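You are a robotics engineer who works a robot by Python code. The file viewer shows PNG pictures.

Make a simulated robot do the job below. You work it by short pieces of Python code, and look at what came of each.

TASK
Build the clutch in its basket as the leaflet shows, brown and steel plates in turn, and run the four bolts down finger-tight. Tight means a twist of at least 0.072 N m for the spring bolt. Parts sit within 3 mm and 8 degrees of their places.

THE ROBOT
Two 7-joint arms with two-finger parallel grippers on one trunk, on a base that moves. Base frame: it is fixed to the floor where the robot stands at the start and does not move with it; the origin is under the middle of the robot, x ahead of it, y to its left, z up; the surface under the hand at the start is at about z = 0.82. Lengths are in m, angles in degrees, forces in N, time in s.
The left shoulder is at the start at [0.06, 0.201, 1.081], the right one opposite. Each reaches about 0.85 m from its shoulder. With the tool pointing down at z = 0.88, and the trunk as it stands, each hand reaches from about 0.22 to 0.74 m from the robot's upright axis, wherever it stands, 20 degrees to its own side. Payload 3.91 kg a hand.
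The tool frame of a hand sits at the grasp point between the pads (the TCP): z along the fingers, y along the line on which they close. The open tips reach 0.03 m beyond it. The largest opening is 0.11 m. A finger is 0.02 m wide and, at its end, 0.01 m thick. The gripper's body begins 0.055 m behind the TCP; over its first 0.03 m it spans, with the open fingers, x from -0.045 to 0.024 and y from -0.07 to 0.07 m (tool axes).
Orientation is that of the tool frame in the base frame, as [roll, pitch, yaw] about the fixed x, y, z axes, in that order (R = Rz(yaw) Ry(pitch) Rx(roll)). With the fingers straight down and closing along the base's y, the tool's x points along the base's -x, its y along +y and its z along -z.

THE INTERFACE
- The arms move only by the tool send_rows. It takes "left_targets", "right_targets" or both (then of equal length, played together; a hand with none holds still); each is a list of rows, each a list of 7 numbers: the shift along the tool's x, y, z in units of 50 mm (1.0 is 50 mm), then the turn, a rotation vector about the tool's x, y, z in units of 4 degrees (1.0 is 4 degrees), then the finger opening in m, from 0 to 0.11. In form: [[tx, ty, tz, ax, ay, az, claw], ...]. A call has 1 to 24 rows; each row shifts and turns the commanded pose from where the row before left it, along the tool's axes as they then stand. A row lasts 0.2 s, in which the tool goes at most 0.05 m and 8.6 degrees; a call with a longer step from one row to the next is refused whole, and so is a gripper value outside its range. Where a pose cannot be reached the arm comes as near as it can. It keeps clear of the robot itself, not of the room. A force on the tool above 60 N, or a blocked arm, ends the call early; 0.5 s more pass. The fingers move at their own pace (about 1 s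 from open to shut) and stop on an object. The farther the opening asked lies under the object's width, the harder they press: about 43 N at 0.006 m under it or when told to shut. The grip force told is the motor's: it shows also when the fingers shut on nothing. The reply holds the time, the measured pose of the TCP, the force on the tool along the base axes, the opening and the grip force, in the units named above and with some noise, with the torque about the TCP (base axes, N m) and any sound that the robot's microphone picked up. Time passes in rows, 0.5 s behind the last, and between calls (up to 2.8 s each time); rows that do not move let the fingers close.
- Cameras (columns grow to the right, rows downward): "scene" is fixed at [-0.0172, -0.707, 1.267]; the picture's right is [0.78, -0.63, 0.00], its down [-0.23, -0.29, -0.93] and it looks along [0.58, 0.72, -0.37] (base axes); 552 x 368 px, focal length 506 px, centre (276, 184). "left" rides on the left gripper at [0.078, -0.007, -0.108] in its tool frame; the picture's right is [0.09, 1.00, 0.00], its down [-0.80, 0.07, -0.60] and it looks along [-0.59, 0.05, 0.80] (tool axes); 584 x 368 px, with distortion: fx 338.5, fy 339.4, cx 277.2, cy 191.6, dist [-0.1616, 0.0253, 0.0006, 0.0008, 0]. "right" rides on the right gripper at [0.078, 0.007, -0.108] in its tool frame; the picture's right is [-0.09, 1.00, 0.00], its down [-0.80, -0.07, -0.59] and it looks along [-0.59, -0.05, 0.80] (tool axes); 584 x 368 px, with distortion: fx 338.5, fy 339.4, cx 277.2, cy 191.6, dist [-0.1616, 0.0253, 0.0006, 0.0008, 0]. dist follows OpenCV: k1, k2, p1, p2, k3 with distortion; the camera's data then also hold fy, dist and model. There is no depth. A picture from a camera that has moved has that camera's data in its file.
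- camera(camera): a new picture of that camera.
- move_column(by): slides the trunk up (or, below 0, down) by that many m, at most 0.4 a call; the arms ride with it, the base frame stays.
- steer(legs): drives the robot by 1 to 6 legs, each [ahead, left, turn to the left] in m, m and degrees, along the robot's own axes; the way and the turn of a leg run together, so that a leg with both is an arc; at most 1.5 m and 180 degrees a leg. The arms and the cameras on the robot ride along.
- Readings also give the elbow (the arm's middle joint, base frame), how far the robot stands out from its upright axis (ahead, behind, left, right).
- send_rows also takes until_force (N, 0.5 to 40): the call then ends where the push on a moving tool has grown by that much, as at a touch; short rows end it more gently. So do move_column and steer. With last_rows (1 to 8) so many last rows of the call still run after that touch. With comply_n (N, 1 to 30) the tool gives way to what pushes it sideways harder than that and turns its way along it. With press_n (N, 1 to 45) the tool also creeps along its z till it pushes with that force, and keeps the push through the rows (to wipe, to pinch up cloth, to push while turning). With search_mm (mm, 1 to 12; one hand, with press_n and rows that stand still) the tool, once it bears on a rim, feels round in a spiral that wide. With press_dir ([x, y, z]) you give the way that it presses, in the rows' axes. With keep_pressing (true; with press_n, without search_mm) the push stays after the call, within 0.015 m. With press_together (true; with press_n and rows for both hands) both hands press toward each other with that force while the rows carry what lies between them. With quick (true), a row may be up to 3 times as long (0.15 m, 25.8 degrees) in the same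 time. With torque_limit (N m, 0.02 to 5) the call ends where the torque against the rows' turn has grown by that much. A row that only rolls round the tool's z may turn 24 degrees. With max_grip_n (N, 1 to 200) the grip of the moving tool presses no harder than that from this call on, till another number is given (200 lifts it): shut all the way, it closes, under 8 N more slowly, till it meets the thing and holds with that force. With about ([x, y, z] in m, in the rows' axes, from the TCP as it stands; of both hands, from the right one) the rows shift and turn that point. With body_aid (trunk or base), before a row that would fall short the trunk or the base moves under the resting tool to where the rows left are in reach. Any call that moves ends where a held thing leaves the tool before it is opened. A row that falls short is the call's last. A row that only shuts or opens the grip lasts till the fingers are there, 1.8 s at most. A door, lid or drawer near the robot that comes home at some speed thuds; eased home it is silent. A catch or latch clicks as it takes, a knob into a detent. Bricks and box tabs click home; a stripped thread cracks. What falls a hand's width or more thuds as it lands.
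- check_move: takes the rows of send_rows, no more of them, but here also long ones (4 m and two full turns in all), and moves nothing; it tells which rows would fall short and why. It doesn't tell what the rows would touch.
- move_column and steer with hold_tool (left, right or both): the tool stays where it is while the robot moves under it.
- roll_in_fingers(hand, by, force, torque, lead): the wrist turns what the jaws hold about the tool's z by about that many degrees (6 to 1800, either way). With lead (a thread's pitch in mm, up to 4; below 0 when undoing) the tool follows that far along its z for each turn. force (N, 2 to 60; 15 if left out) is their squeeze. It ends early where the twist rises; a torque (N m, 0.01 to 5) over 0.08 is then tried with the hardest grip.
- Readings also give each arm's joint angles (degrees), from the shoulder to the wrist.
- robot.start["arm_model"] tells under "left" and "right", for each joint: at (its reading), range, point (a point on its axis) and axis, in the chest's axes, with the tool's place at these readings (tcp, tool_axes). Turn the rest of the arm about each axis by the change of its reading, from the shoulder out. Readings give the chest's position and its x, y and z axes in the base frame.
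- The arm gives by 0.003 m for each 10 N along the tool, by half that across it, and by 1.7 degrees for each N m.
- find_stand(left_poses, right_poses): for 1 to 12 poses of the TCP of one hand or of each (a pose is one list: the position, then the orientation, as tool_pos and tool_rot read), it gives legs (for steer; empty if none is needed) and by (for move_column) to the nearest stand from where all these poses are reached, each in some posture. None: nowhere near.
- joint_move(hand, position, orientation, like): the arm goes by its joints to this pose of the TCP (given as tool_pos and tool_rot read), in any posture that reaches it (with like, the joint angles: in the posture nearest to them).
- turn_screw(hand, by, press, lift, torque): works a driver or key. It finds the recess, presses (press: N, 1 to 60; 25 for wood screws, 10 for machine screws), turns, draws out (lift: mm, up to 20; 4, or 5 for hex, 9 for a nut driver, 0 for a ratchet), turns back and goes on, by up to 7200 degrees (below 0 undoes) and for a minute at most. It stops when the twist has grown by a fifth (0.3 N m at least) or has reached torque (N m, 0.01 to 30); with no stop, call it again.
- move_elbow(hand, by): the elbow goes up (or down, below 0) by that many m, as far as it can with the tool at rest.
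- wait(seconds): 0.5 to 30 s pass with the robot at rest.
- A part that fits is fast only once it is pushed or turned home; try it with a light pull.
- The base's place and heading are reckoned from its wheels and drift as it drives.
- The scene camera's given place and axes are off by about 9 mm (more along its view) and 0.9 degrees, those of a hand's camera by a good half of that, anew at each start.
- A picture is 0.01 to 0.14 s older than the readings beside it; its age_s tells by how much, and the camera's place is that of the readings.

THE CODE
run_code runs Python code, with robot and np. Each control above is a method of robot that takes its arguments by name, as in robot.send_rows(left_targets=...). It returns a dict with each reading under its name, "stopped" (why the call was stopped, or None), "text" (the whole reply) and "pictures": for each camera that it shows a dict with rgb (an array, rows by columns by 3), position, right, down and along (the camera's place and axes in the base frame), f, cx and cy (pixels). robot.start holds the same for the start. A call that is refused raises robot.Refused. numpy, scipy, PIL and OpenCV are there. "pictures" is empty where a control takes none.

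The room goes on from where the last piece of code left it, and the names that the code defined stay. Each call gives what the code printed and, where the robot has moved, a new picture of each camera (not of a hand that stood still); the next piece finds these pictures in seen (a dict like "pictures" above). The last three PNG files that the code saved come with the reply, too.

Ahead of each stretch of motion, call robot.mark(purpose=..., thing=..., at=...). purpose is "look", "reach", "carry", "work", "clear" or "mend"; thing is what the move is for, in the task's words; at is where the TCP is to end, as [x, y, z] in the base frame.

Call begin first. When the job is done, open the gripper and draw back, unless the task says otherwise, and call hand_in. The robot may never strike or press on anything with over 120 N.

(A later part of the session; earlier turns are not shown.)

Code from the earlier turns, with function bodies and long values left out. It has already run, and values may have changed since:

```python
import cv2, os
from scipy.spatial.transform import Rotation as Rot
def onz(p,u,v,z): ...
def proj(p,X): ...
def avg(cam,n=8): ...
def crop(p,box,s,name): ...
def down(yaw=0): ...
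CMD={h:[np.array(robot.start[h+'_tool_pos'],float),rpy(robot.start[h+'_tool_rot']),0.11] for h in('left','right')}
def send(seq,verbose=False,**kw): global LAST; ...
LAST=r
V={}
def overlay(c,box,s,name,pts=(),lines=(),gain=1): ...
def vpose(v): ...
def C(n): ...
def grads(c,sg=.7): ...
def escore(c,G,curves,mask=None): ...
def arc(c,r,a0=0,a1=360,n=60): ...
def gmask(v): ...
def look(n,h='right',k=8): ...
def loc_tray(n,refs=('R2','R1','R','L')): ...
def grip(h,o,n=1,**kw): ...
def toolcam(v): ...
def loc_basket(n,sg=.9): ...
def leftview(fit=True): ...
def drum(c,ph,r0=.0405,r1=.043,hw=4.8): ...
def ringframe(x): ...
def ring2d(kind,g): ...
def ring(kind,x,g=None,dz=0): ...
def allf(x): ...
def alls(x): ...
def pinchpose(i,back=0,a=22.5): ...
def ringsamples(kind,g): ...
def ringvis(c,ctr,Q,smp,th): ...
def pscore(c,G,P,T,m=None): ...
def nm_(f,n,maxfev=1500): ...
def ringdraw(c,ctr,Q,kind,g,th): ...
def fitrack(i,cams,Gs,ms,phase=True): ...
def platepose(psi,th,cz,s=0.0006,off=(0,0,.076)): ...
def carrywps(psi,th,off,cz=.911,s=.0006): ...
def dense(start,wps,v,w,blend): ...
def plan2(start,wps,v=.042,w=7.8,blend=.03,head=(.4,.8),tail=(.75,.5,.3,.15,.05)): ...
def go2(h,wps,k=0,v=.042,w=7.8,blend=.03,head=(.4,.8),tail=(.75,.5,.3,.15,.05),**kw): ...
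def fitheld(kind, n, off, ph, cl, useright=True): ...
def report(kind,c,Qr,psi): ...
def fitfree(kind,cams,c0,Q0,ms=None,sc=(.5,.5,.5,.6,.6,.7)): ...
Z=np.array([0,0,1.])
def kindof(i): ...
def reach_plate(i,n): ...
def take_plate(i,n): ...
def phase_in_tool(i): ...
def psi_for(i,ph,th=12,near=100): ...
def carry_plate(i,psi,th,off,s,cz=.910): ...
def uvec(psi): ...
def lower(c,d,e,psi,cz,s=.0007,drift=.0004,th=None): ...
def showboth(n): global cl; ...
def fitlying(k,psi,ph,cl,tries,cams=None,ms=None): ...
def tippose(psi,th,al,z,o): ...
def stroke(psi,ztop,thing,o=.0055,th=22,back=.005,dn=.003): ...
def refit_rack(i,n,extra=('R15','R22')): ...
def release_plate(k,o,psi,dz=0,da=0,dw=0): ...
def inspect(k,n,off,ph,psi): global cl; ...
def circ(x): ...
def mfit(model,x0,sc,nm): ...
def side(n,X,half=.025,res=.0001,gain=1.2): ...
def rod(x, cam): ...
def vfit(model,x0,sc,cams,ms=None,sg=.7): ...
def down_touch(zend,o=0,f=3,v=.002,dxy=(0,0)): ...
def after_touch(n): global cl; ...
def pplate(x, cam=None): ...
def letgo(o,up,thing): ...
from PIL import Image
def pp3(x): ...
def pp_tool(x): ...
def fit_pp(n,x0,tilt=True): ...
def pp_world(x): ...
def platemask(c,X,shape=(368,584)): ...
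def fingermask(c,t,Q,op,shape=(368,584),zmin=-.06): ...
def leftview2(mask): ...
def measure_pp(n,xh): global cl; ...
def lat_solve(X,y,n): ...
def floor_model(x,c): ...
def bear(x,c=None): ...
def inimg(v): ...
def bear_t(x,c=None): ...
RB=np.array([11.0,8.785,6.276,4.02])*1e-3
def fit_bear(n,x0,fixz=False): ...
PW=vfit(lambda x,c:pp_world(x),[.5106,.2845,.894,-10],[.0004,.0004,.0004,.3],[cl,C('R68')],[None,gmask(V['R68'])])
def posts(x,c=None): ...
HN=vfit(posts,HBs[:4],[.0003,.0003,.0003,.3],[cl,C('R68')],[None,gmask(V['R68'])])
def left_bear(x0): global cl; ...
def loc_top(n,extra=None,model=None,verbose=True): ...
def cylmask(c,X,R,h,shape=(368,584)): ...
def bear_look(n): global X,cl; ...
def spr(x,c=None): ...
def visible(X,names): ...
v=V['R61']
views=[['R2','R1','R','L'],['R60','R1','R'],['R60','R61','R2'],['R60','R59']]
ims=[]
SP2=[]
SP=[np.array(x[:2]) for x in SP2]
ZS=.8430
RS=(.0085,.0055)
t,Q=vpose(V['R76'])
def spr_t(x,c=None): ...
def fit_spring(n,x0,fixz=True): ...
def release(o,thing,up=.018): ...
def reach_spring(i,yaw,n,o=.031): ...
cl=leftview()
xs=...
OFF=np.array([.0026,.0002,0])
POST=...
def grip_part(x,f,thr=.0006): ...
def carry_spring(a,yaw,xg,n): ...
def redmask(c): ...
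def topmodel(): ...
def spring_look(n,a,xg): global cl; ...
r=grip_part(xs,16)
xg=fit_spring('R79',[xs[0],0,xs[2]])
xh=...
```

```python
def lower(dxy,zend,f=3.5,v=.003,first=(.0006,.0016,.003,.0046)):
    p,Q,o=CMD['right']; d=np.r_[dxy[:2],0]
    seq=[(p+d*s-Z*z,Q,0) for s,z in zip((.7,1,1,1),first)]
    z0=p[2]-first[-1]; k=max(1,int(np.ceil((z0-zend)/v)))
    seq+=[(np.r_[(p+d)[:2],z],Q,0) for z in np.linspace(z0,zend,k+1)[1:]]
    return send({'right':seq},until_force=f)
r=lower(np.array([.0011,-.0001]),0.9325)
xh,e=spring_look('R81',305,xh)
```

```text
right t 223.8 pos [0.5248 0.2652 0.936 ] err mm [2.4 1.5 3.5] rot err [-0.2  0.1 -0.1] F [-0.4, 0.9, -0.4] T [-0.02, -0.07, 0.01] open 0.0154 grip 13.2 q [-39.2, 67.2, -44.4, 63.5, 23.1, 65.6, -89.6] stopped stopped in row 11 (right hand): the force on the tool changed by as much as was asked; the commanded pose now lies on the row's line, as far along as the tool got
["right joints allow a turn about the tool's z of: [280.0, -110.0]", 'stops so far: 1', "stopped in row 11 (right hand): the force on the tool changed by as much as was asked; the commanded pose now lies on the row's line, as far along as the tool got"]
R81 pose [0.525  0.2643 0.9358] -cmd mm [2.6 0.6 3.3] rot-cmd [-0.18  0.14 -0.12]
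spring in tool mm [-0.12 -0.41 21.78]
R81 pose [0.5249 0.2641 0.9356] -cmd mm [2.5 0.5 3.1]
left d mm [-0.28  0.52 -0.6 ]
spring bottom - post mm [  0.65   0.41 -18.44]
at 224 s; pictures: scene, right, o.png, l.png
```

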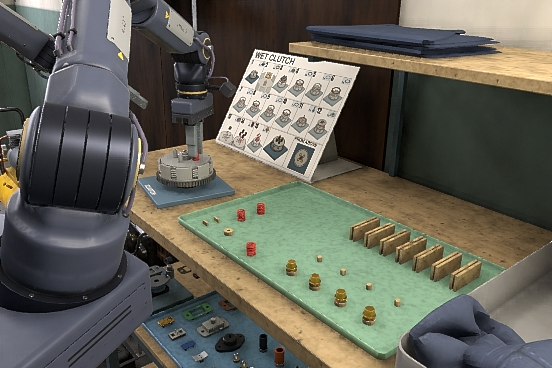

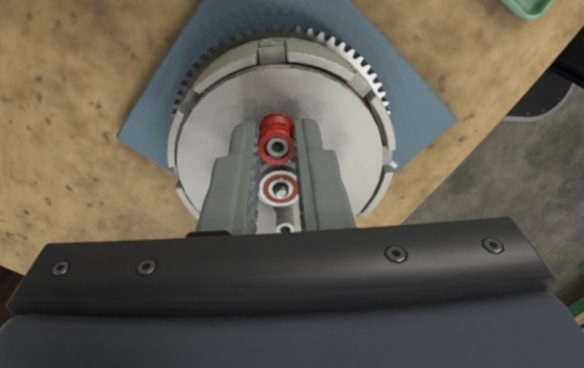

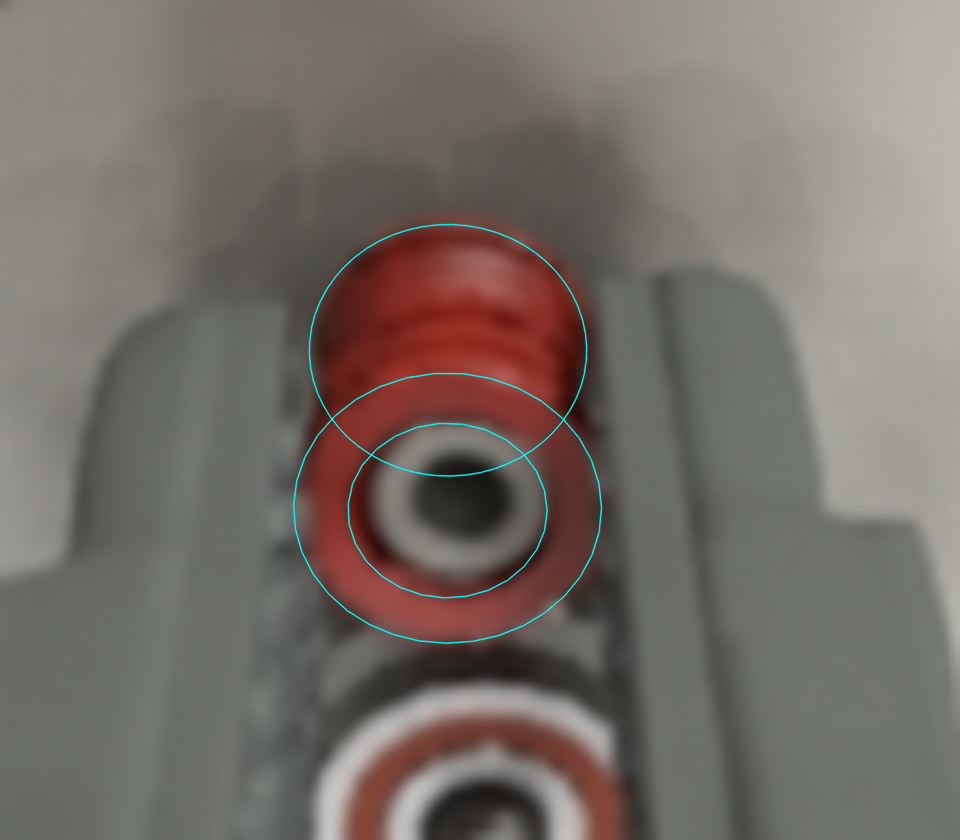

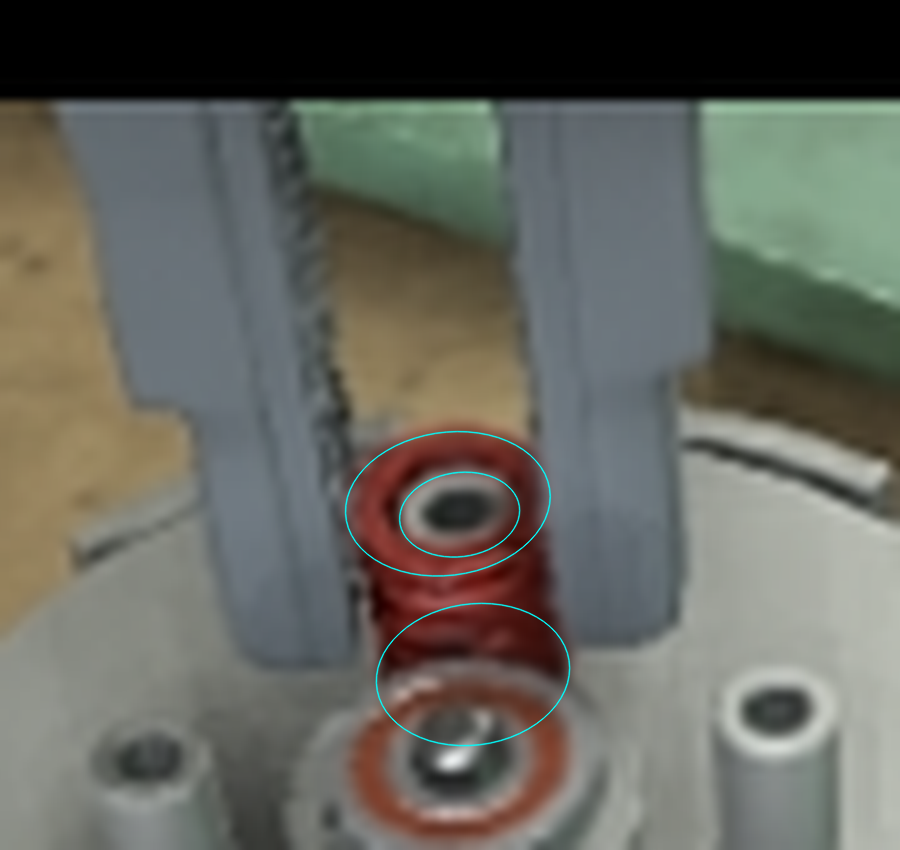

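```python
def setz(n):
    if LAST['stopped']: CMD['right'][0][2]=vpose(V[n])[0][2]
setz('R81'); OFF=np.array([.002,.0004,0])
_fs=fit_spring
def spring_look(n,a,xg):
    global cl
    look(n); loc_basket(n); xh=fit_spring(n,xg); xh[1]=0; t,Q=vpose(V[n]); X=t+Q.apply(xh)
    loc_top(n,cylmask(C(n),X,.0095,.021)); t,Q=vpose(V[n]); X=t+Q.apply(xh); B=t+Q.apply(xh+[0,0,.0198])
    ml=fingermask(cl,t,Q,V[n]['op']); cl=leftview2(ml)
    print('spring bottom - post mm',np.round((B-POST[a])*1e3,2))
    u=proj(cl,POST[a][None])[0].astype(int)
    overlay(cl,(u[0]-45,u[1]-50,u[0]+45,u[1]+35),10,'/tmp/l.png',lines=[arc(X,RS[0]),arc(B,RS[0]),arc(POST[a],.005)])
    return xh,B-POST[a]
r=release(.031,'spring')
if not r['stopped']:
    xs=reach_spring(2,122,'R82')
    if not LAST['stopped'] and np.abs(xs[:2]).max()<.003:
        r=grip_part(xs,16); look('R83'); xg=fit_spring('R83',[xs[0],0,xs[2]]); xg[1]=0
        if r['right_opening']>.013: xh,e=carry_spring(125,125,xg,'R84')
```

```text
right t 225.7 pos [0.524  0.2644 0.9536] err mm [ 1.6  0.7 -0. ] rot err [-0.3  0.2 -0.2] F [1.1, 0.4, 0.1] T [0.0, -0.01, -0.01] open 0.0314 grip 0.1 q [-39.6, 65.8, -44.6, 62.7, 22.2, 67.7, -89.1] stopped None
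["right joints allow a turn about the tool's z of: [280.0, -110.0]", 'stops so far: 1']
right t 229.0 pos [0.5644 0.068  0.8656] err mm [ 2.5 -0.   0.1] rot err [0.2 0.2 0.2] F [0.6, -0.6, -0.1] T [-0.03, -0.01, 0.03] open 0.0314 grip 0.0 q [-24.5, 56.2, -43.5, 90.0, 22.3, 43.6, -111.2] stopped None
["right joints allow a turn about the tool's z of: [310.0, -110.0]", 'stops so far: 1']
R82 34 res 0.41 pose [0.5645 0.0686 0.8655] -cmd mm [ 2.6  0.6 -0. ] rot-cmd [ 0.28  0.01 -0.02]
spring in tool mm [ 6.59  2.37 22.49]
at 229 s; pictures: scene, right, o.png
```

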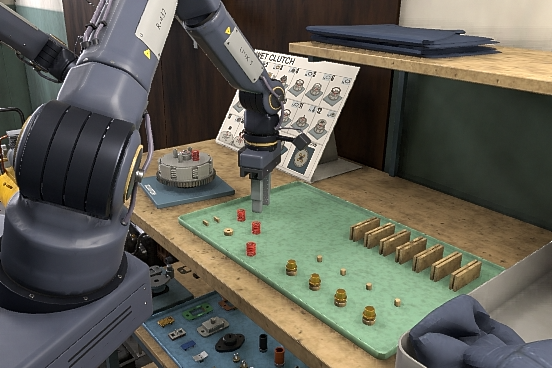

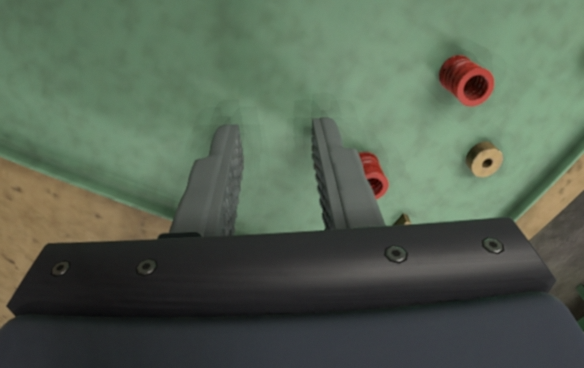

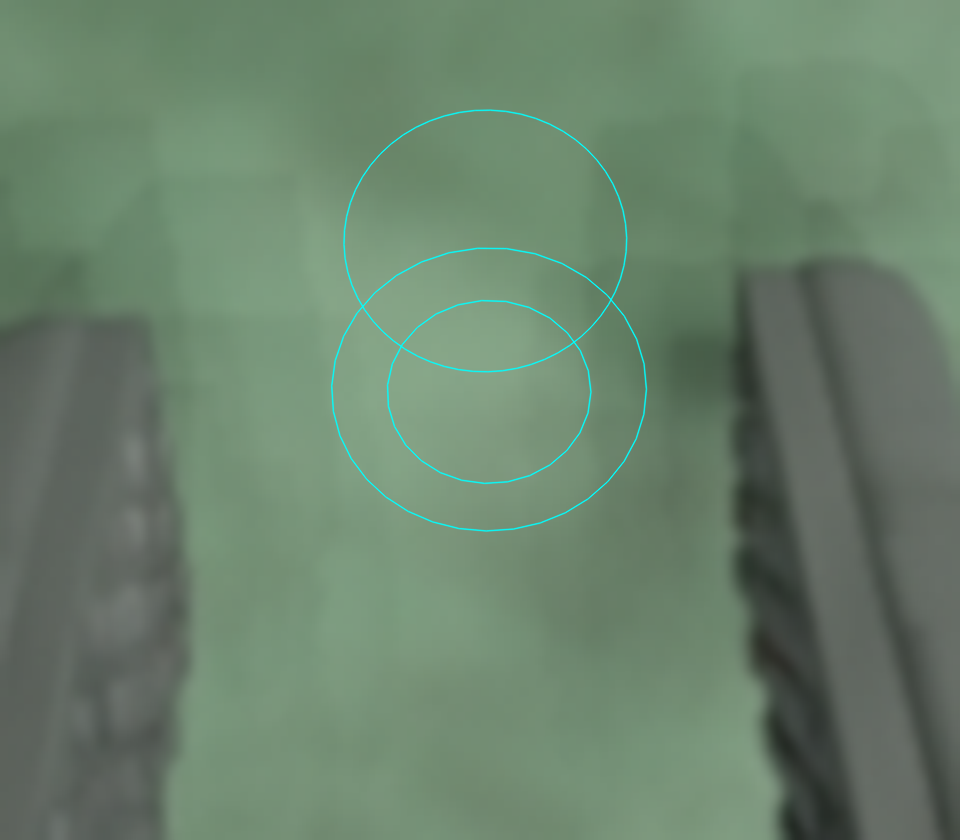

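```python
print(LAST['text'])
c=C('R82'); X0=onz(c,476,85,ZS); print(X0)
x=vfit(spr,[X0[0],X0[1],ZS,.0085,.0055],[.0006,.0006,0,0,0],[c]); print(x)
S3n=x[:2].copy()
a=overlay(c,(330,30,530,230),4.5,None,lines=spr(x)+[arc(np.r_[x[:2],.8232],.0085)]+spr(np.r_[SP[1],ZS,RS]))
old=V['S2']['rgb'].copy(); V['S3']=dict(V['S2']); V['S3']['rgb']=avg('scene',8)['rgb']; cs=C('S3')
b=overlay(cs,(170,130,350,310),5,None,lines=[arc(np.r_[x[:2],z],.0085) for z in(.8232,ZS)]+[arc(np.r_[s,z],.0085) for s in SP[:2] for z in(.8232,ZS)])
Image.fromarray(np.hstack([a,b])).save('/tmp/o.png')
cl=leftview(); crop(cl,(150,0,450,190),5,'/tmp/l.png')
```

```text
t: 229.0
left_tool_pos: [0.4123, 0.3924, 1.0087]
left_tool_rot: [-167.3, -58.1, -71.5]
left_force: [0.5, 0.0, -0.1]
left_wrist_torque: [-0.01, 0.02, 0.05]
left_opening: 0.11
left_grasp_force: 0.1
left_joint angles: [13.5, 43.7, 5.1, 81.0, 39.3, 65.6, 55.0]
left_elbow: [0.0806, 0.436, 1.2926]
right_tool_pos: [0.5644, 0.068, 0.8656]
right_tool_rot: [179.9, 0.3, -57.8]
right_force: [0.6, -0.6, -0.1]
right_wrist_torque: [-0.03, -0.01, 0.03]
right_opening: 0.0314
right_grasp_force: 0.0
right_joint angles: [-24.5, 56.2, -43.5, 90.0, 22.3, 43.6, -111.2]
right_elbow: [0.3539, 0.024, 1.2999]
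right joints allow a turn about the tool's z of: [310.0, -110.0]
trunk travel left (down, up): [-0.526, 0.064]
robot x, y, heading: [0.0044, 0.0002, 30.3]
stands out: [0.625, 0.287, 0.403, 0.328]
chest position: [0.0026, 0.0018, 1.0812]
chest axes: [[0.8632, 0.5049, -0.0026], [-0.5049, 0.8632, -0.0004], [0.002, 0.0017, 1.0]]
stops so far: 1
[0.5049 0.0024 0.843 ]
[0.5043 0.0033 0.843  0.0085 0.0055]
at 229 s; pictures: o.png, l.png
```

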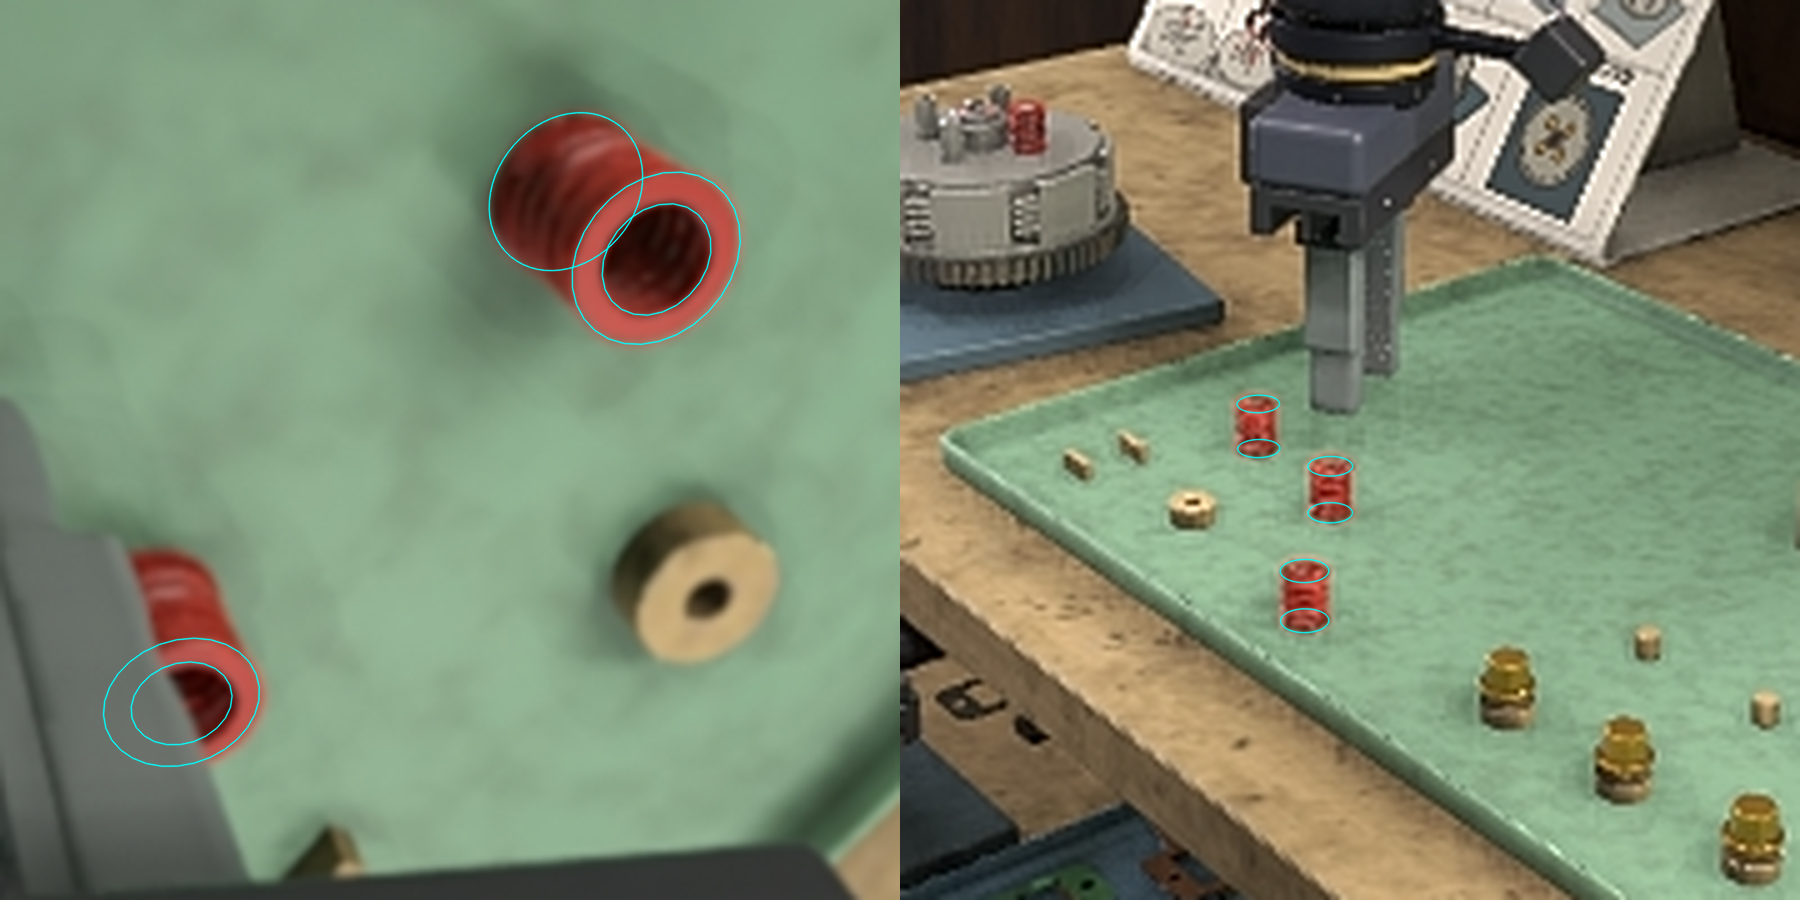

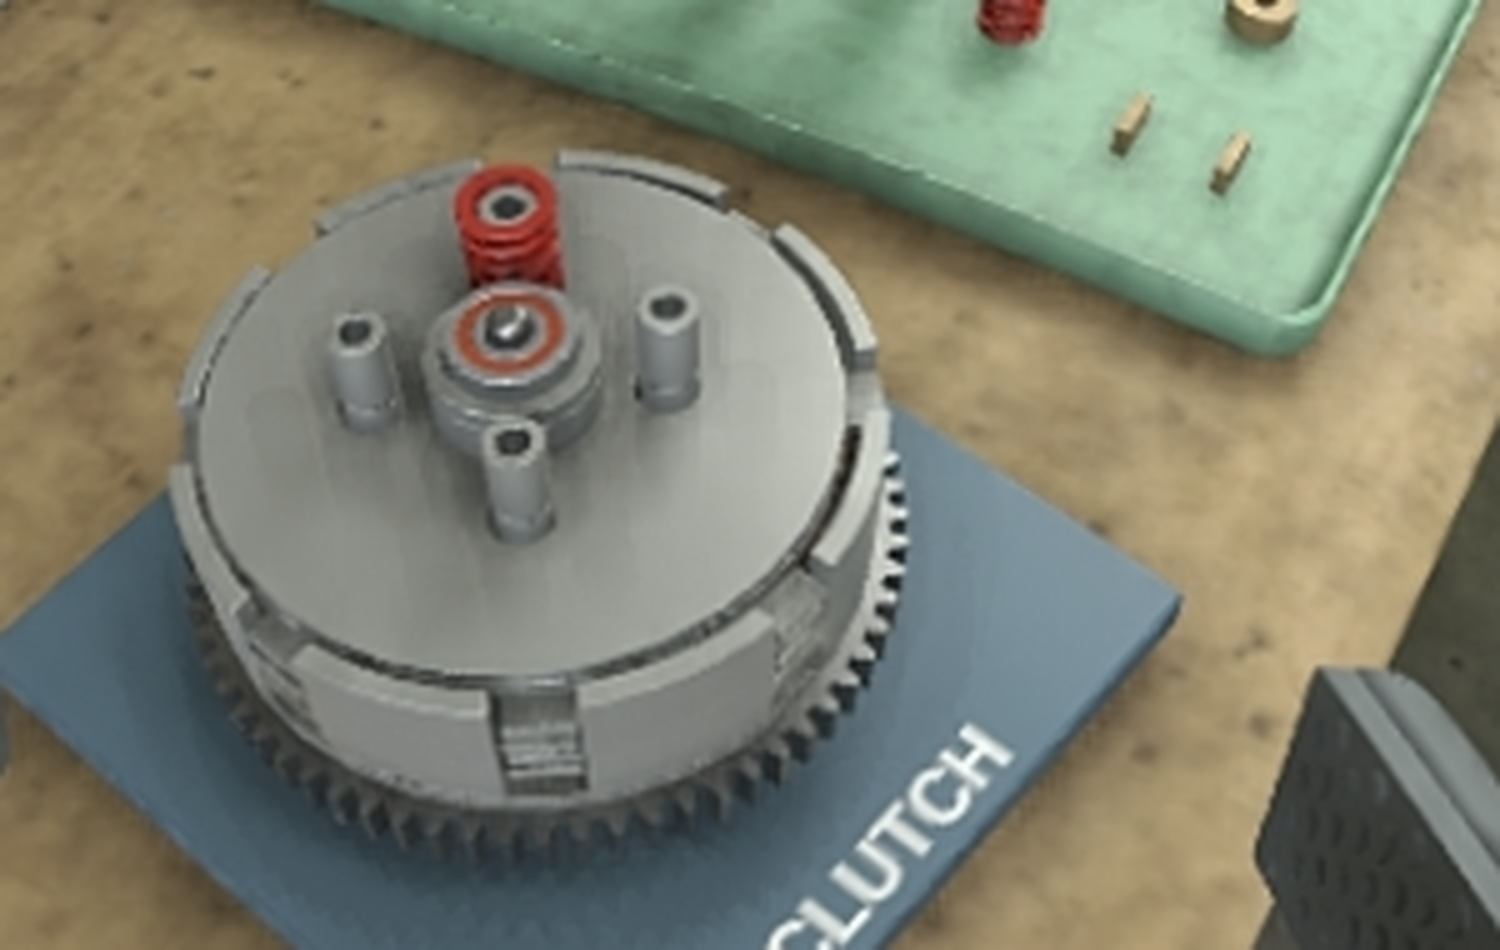

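```python
SP[2]=S3n; OFF=np.array([.0022,.0004,0])
p,Q=CMD['right'][:2]; Qs=down(123); pg=np.r_[SP[1],ZS+.0222]-OFF
robot.mark(purpose='mend',thing='spring',at=list(pg))
r=go2('right',[(p+Z*.024,Qs,.031),(pg+Z*.024,Qs,.031),(pg,Qs,.031)],k=0,v=.02,blend=.016,head=(.4,.8),tail=(.7,.45,.25,.12,.05))
look('R83'); loc_tray('R83',refs=('R60','R82','R78')); t,Q=vpose(V['R83']); xs=fit_spring('R83',[0,0,t[2]-ZS])
```

```text
right t 231.1 pos [0.5144 0.0672 0.8656] err mm [2.  1.2 0.4] rot err [0.2 0.1 0.1] F [0.5, 0.4, 0.3] T [-0.04, 0.02, 0.03] open 0.0314 grip 0.0 q [-30.0, 53.1, -43.7, 100.7, 23.0, 37.5, -111.2] stopped None
["right joints allow a turn about the tool's z of: [310.0, -120.0]", 'stops so far: 1']
R83 63 res 0.4 pose [0.5146 0.0662 0.8649] -cmd mm [ 2.2  0.2 -0.3] rot-cmd [ 0.42  0.12 -0.14]
spring in tool mm [-0.63  0.64 21.87]
at 231 s; pictures: scene, right, o.png
```

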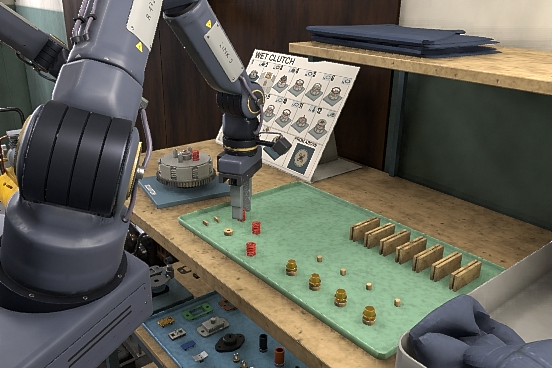

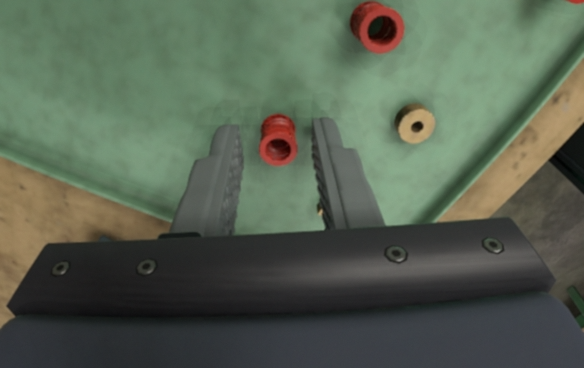

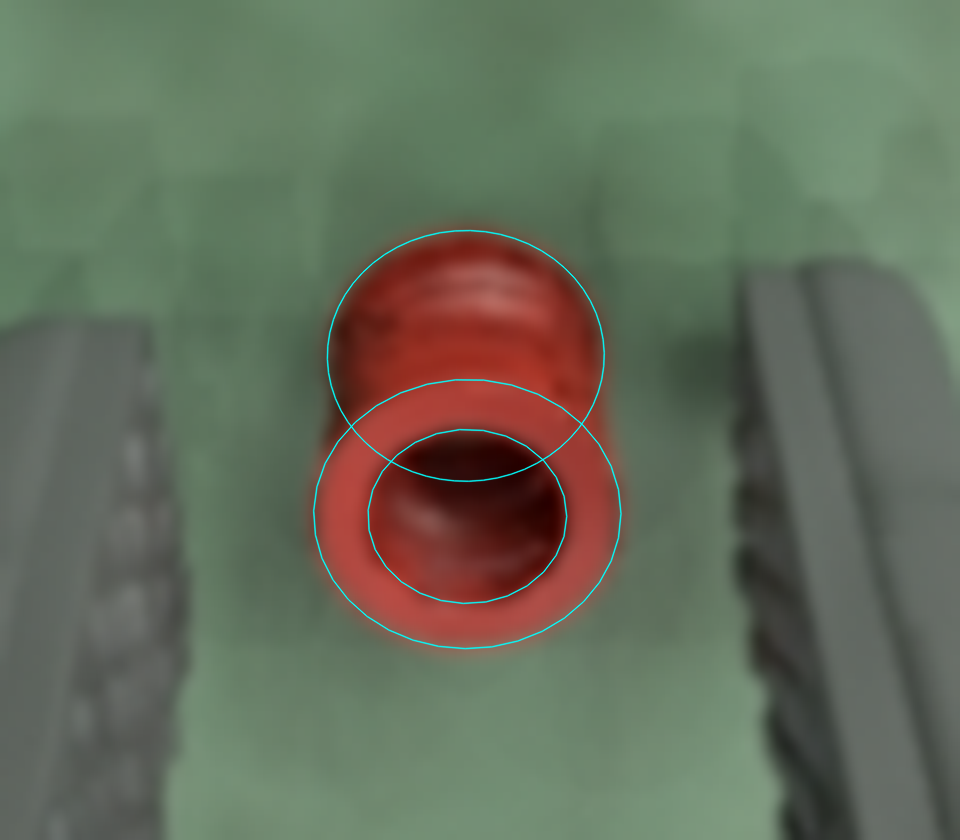

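```python
c=C('R83'); X0=onz(c,381,28,ZS); x=vfit(spr,[X0[0],X0[1],ZS,.0085,.0055],[.0006,.0006,0,0,0],[c]); print('moved spring',x[:2], SP[2])
robot.mark(purpose='reach',thing='spring',at=list(CMD['right'][0]))
r=grip_part(xs,16,thr=.001); look('R84'); xg=fit_spring('R84',[xs[0],0,xs[2]]); xg[1]=0
c=C('R84'); loc_tray('R84',refs=('R60','R82','R83')); c=C('R84'); x=vfit(spr,x,[.0006,.0006,0,0,0],[c]); print('moved spring',x[:2]); SP[2]=x[:2].copy()
if r['right_opening']>.013: xh,e=carry_spring(125,125,xg,'R85')
```

```text
moved spring [0.5043 0.0031] [0.5043 0.0033]
right t 233.2 pos [0.5143 0.0675 0.8657] err mm [1.9 1.5 0.5] rot err [0.2 0.1 0.1] F [-0.5, 1.1, 0.4] T [-0.01, 0.0, -0.01] open 0.0165 grip 12.3 q [-30.0, 53.2, -43.7, 100.6, 22.8, 37.6, -111.0] stopped None
["right joints allow a turn about the tool's z of: [310.0, -120.0]", 'stops so far: 1']
spring in tool mm [-0.72 -0.02 21.87]
R84 123 res 0.23 pose [0.5144 0.0665 0.8651] -cmd mm [ 2.   0.5 -0.1] rot-cmd [ 0.25  0.09 -0.16]
moved spring [0.5041 0.0032]
right t 236.6 pos [0.4959 0.3039 0.9587] err mm [1.9 0.1 1. ] rot err [-0.2  0.1  0.1] F [0.0, -0.3, 0.6] T [-0.02, 0.0, -0.01] open 0.0165 grip 13.0 q [-43.0, 69.0, -44.6, 58.3, 23.6, 70.3, -84.2] stopped None
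["right joints allow a turn about the tool's z of: [270.0, -110.0]", 'stops so far: 1']
R85 pose [0.4955 0.3049 0.9572] -cmd mm [ 1.5  1.1 -0.5] rot-cmd [-0.04  0.22  0.03]
spring in tool mm [-1.14 -0.1  21.87]
R85 pose [0.4953 0.3049 0.9573] -cmd mm [ 1.3  1.1 -0.4]
left d mm [-0.41  0.65 -0.54]
spring bottom - post mm [-1.32  1.05  3.12]
at 237 s; pictures: scene, right, o.png, l.png
```

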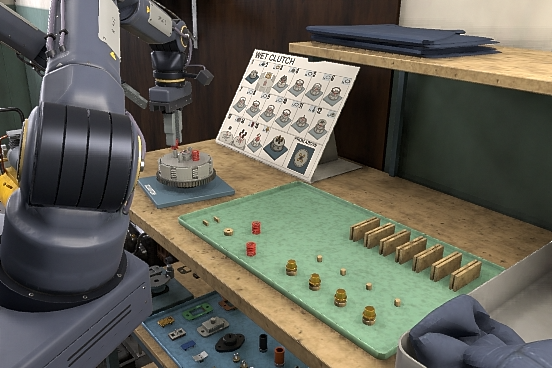

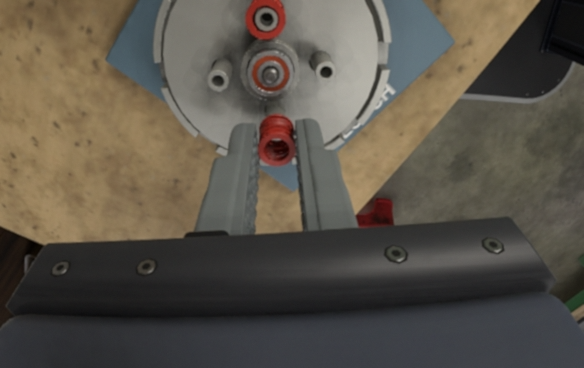

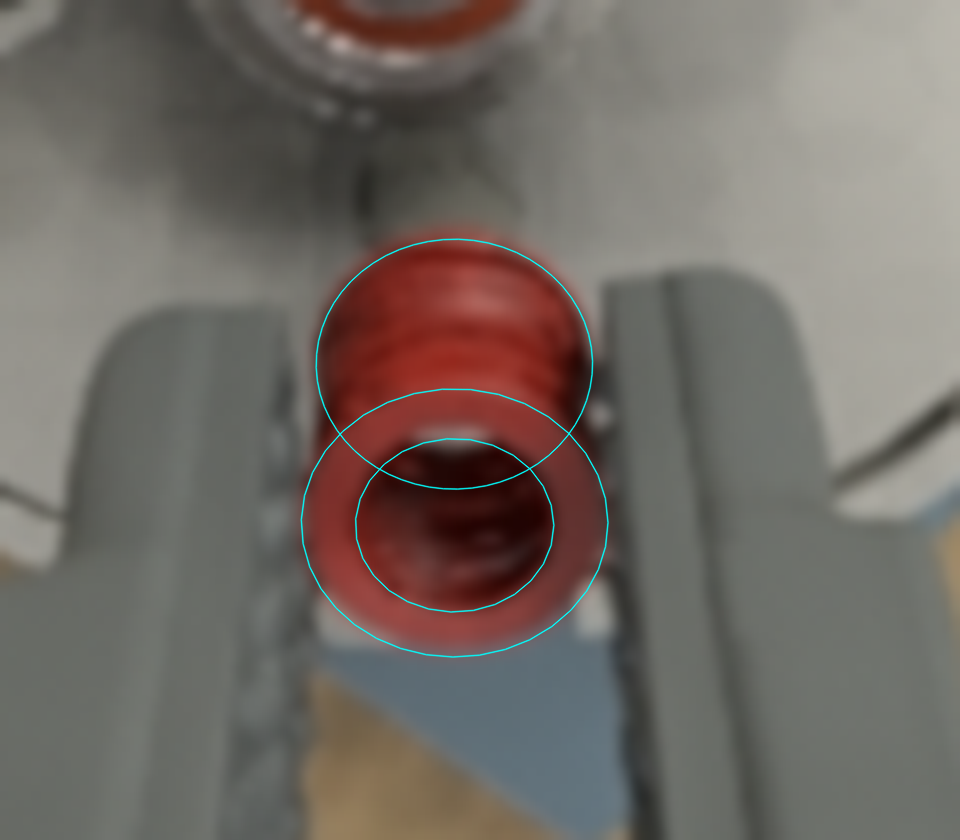

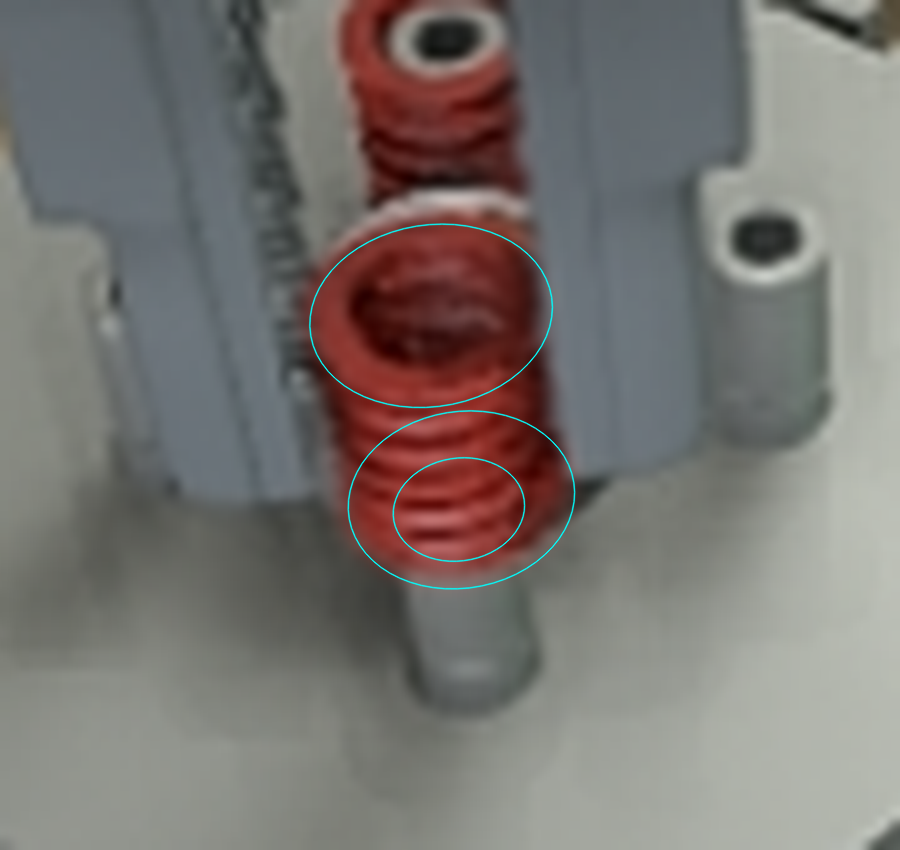

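```python
r=lower(np.array([.0007,-.0007]),0.9325)
xh,e=spring_look('R86',125,xg); setz('R86')
```

```text
right t 239.5 pos [0.4962 0.306  0.9363] err mm [1.5 2.9 3.8] rot err [ 0.1 -0.1  0.2] F [-1.1, 0.7, 0.1] T [-0.01, 0.07, -0.02] open 0.0165 grip 12.9 q [-42.0, 70.4, -43.5, 59.3, 23.7, 67.3, -84.6] stopped stopped in row 11 (right hand): the force on the tool changed by as much as was asked; the commanded pose now lies on the row's line, as far along as the tool got
["right joints allow a turn about the tool's z of: [270.0, -110.0]", 'stops so far: 1', "stopped in row 11 (right hand): the force on the tool changed by as much as was asked; the commanded pose now lies on the row's line, as far along as the tool got"]
R86 pose [0.4968 0.3049 0.9354] -cmd mm [2.1 1.8 2.9] rot-cmd [0.12 0.06 0.16]
spring in tool mm [-0.72 -0.05 21.87]
R86 pose [0.4965 0.305  0.9352] -cmd mm [1.8 1.9 2.7]
left d mm [-0.43  0.64 -0.6 ]
spring bottom - post mm [  0.3    0.83 -18.99]
at 240 s; pictures: scene, right, o.png, l.png
```

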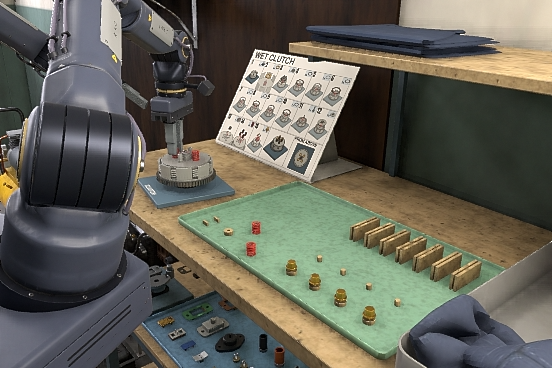

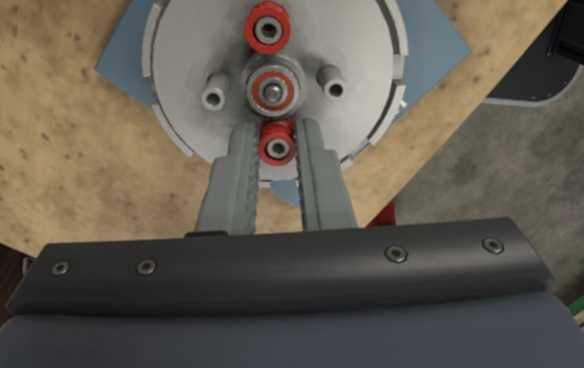

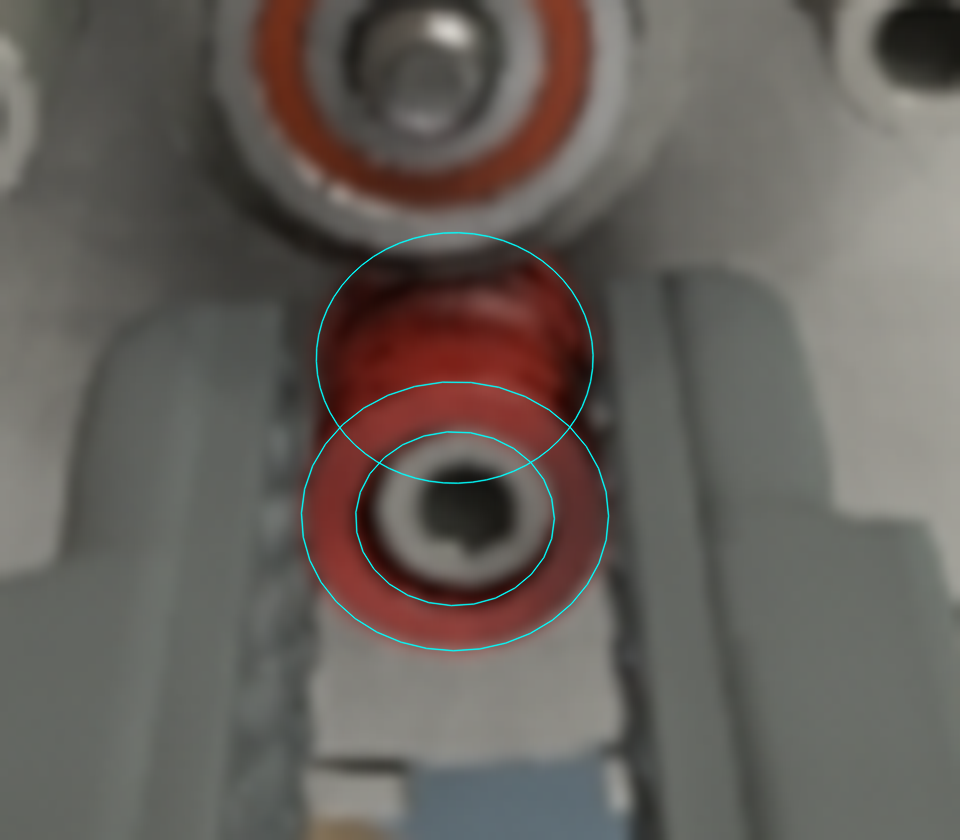

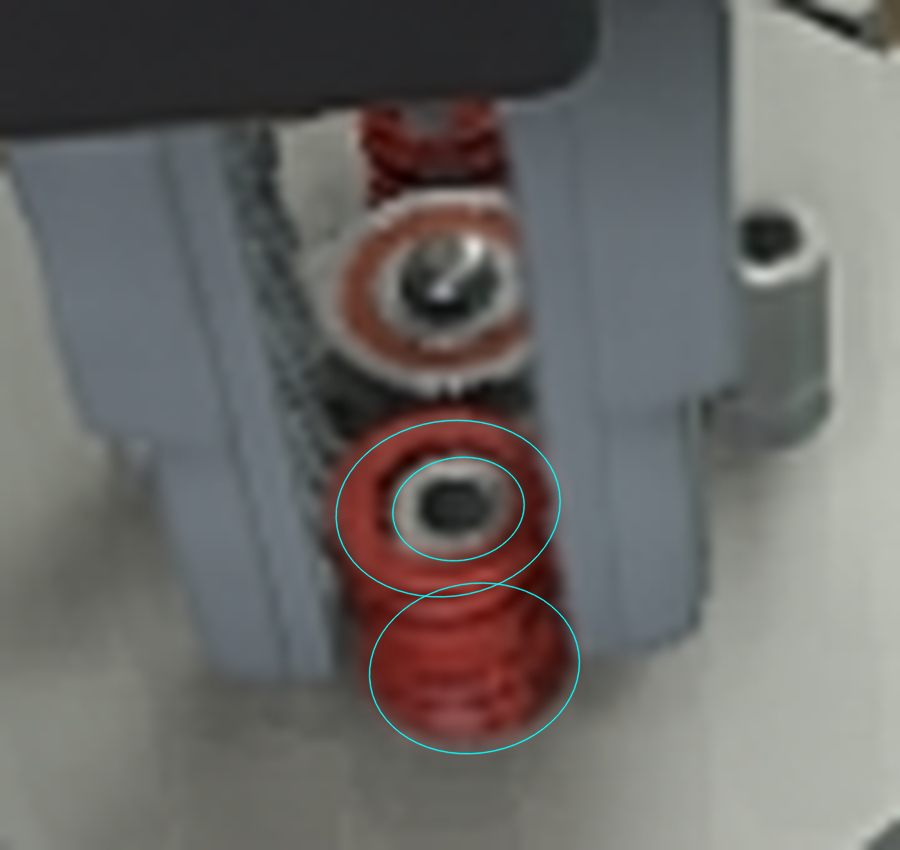

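```python
OFF=np.array([.0018,.0011,0])
def reach_spring(i,yaw,n,o=.031,refs=('R60','R83','R82','R2')):
    p,Q=CMD['right'][:2]; Qs=down(yaw); pg=np.r_[SP[i],ZS+.0222]-OFF
    d=pg-p; d[2]=0; d/=np.linalg.norm(d)
    robot.mark(purpose='reach',thing='spring',at=list(pg))
    wps=[(np.r_[p[:2]+d[:2]*.06,0.964],Q*Rot.from_rotvec((Q.inv()*Qs).as_rotvec()*.22),o),(pg+Z*.058,Qs,o),(pg,Qs,o)]
    r=go2('right',wps,k=0,v=.038,blend=.025,head=(.35,.75),tail=(.7,.45,.3,.2,.1,.04))
    look(n); loc_tray(n,refs=refs); t,Q=vpose(V[n]); x=fit_spring(n,[0,0,t[2]-ZS])
    u=proj(toolcam(V[n]),arc(x,.007,n=12)).astype(int); red=1-redmask(V[n])[u[:,1],u[:,0]].mean(); print('red share',red)
    return x,red>.8
def carry_spring(a,yaw,xg,n):
    p,Q=CMD['right'][:2]; Qs=down(yaw)
    pb=POST[a]+Z*(.0035+.0198+xg[2])-Qs.apply([xg[0],xg[1],0])-OFF
    d=pb-p; d[2]=0; L=np.linalg.norm(d); d/=L
    robot.mark(purpose='carry',thing='spring',at=list(pb))
    mid=lambda s:Q*Rot.from_rotvec((Q.inv()*Qs).as_rotvec()*s)
    wps=[(p+Z*.05,Q,0),(np.r_[pb[:2]-d[:2]*.08,0.970],mid(.75),0),(pb+Z*.014,Qs,0),(pb,Qs,0)]
    r=go2('right',wps,k=1,v=.04,blend=.025,head=(.15,.4,.75),tail=(.75,.5,.33,.2,.1,.04))
    return spring_look(n,a,xg)
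r=release(.031,'spring')
if not r['stopped']:
    xs,ok=reach_spring(2,78,'R87')
    if not LAST['stopped'] and ok and np.abs(xs[:2]).max()<.003:
        r=grip_part(xs,16,thr=.001); look('R88'); xg=fit_spring('R88',[xs[0],0,xs[2]]); xg[1]=0
        if r['right_opening']>.013: xh,e=carry_spring(35,35,xg,'R89')
```

```text
right t 241.6 pos [0.4966 0.3041 0.953 ] err mm [ 1.9  1.  -0.2] rot err [ 0.  -0.   0.2] F [-0.7, -0.1, -0.2] T [-0.01, -0.03, 0.03] open 0.0314 grip 0.1 q [-42.4, 68.9, -43.6, 58.6, 22.9, 69.4, -84.1] stopped None
["right joints allow a turn about the tool's z of: [270.0, -110.0]", 'stops so far: 1']
right t 245.0 pos [0.504  0.0032 0.8658] err mm [1.7 1.1 0.6] rot err [ 0.1 -0.   0.4] F [0.4, -1.1, -0.4] T [0.01, -0.01, -0.02] open 0.0314 grip 0.1 q [-30.2, 51.2, -52.2, 109.1, 33.1, 34.9, -83.3] stopped None
["right joints allow a turn about the tool's z of: [280.0, -160.0]", 'stops so far: 1']
R87 33 res 0.53 pose [0.5038 0.0022 0.8667] -cmd mm [1.5 0.2 1.5] rot-cmd [0.11 0.01 0.49]
spring in tool mm [-1.58 -0.41 23.66]
red share 1.0
right t 247.8 pos [0.5045 0.0042 0.8665] err mm [1.9 0.8 1.3] rot err [ 0.   0.  -0.1] F [0.1, -0.2, 2.7] T [0.0, 0.03, -0.02] open 0.0155 grip 13.4 q [-30.9, 51.8, -53.2, 108.8, 34.3, 35.7, -83.7] stopped None
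["right joints allow a turn about the tool's z of: [280.0, -160.0]", 'stops so far: 1']
spring in tool mm [ 0.94  0.05 23.66]
right t 252.2 pos [0.5319 0.2977 0.9612] err mm [ 2.4 -0.4  1.7] rot err [-0.1  0.1  0.1] F [1.7, -0.6, 0.4] T [-0.03, 0.03, -0.01] open 0.0155 grip 12.6 q [-42.4, 76.3, -62.1, 51.9, 41.0, 77.4, -3.3] stopped None
["right joints allow a turn about the tool's z of: [180.0, -190.0]", 'stops so far: 1']
R89 pose [0.5322 0.2983 0.9596] -cmd mm [2.7 0.2 0.2] rot-cmd [-0.04  0.03  0.15]
spring in tool mm [ 0.81 -0.26 23.66]
R89 pose [0.5316 0.2982 0.9597] -cmd mm [2.2 0.  0.2]
left d mm [-0.37  0.58 -0.67]
spring bottom - post mm [ 0.45 -1.03  3.75]
at 252 s; pictures: scene, right, o.png, l.png
```

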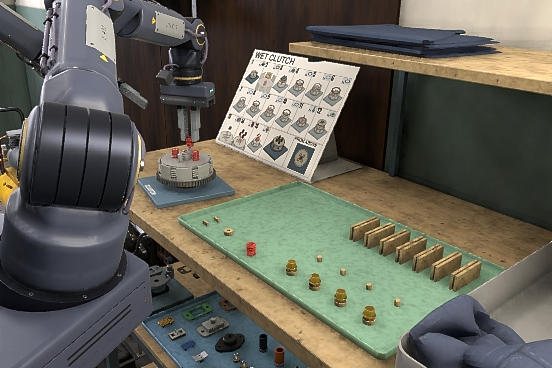

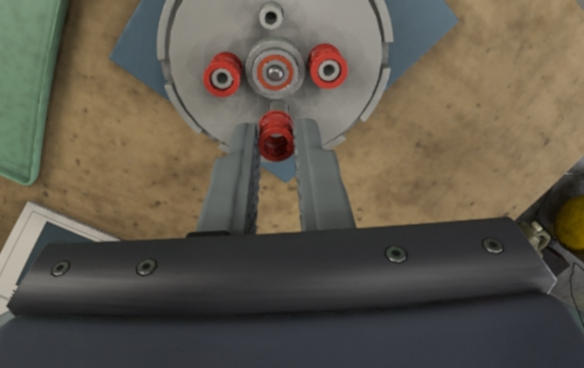

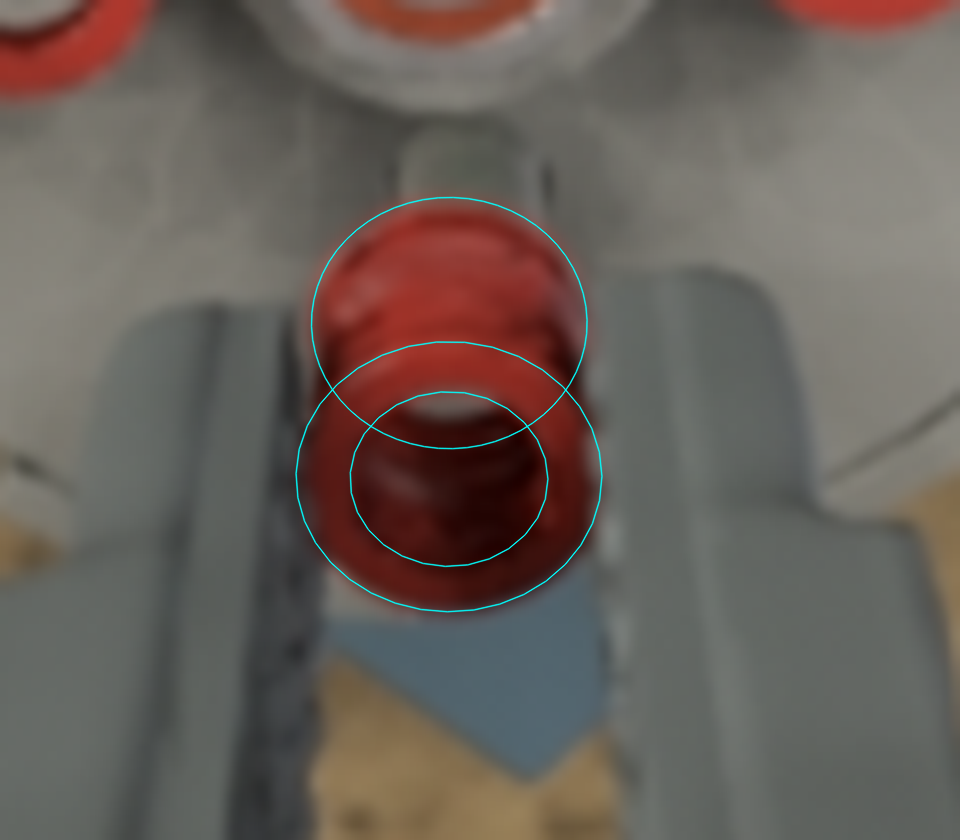

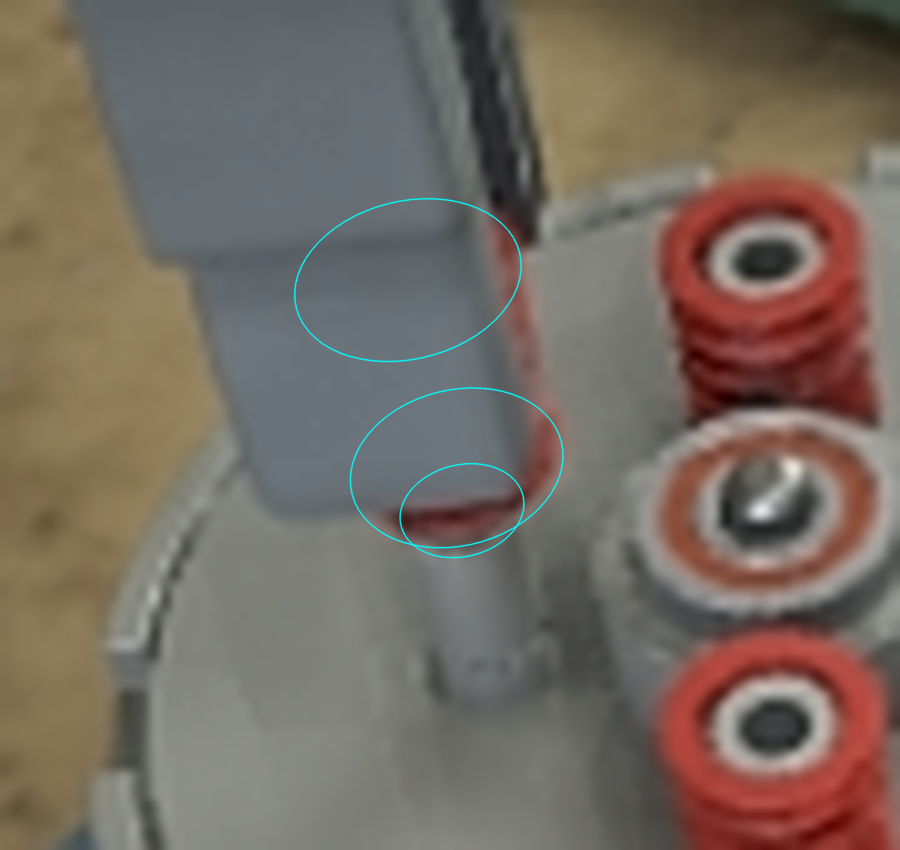

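```python
r=lower(np.array([-.0004,.0009]),0.9335)
xh,e=spring_look('R90',35,xg); setz('R90')
```

```text
right t 255.2 pos [0.5309 0.2998 0.9376] err mm [1.8 0.8 4.1] rot err [-0.2 -0.   0.2] F [1.2, -0.3, -0.1] T [0.01, -0.06, 0.03] open 0.0155 grip 12.7 q [-42.4, 78.3, -62.3, 52.8, 42.5, 75.4, -3.9] stopped stopped in row 12 (right hand): the force on the tool changed by as much as was asked; the commanded pose now lies on the row's line, as far along as the tool got
["right joints allow a turn about the tool's z of: [180.0, -190.0]", 'stops so far: 1', "stopped in row 12 (right hand): the force on the tool changed by as much as was asked; the commanded pose now lies on the row's line, as far along as the tool got"]
R90 pose [0.5308 0.2998 0.9369] -cmd mm [1.7 0.8 3.4] rot-cmd [-0.06 -0.09  0.18]
spring in tool mm [ 0.94  0.05 23.66]
R90 pose [0.5305 0.2997 0.9368] -cmd mm [1.5 0.7 3.3]
left d mm [-0.27  0.56 -0.74]
spring bottom - post mm [ -0.68   0.45 -19.18]
at 255 s; pictures: scene, right, o.png, l.png
```

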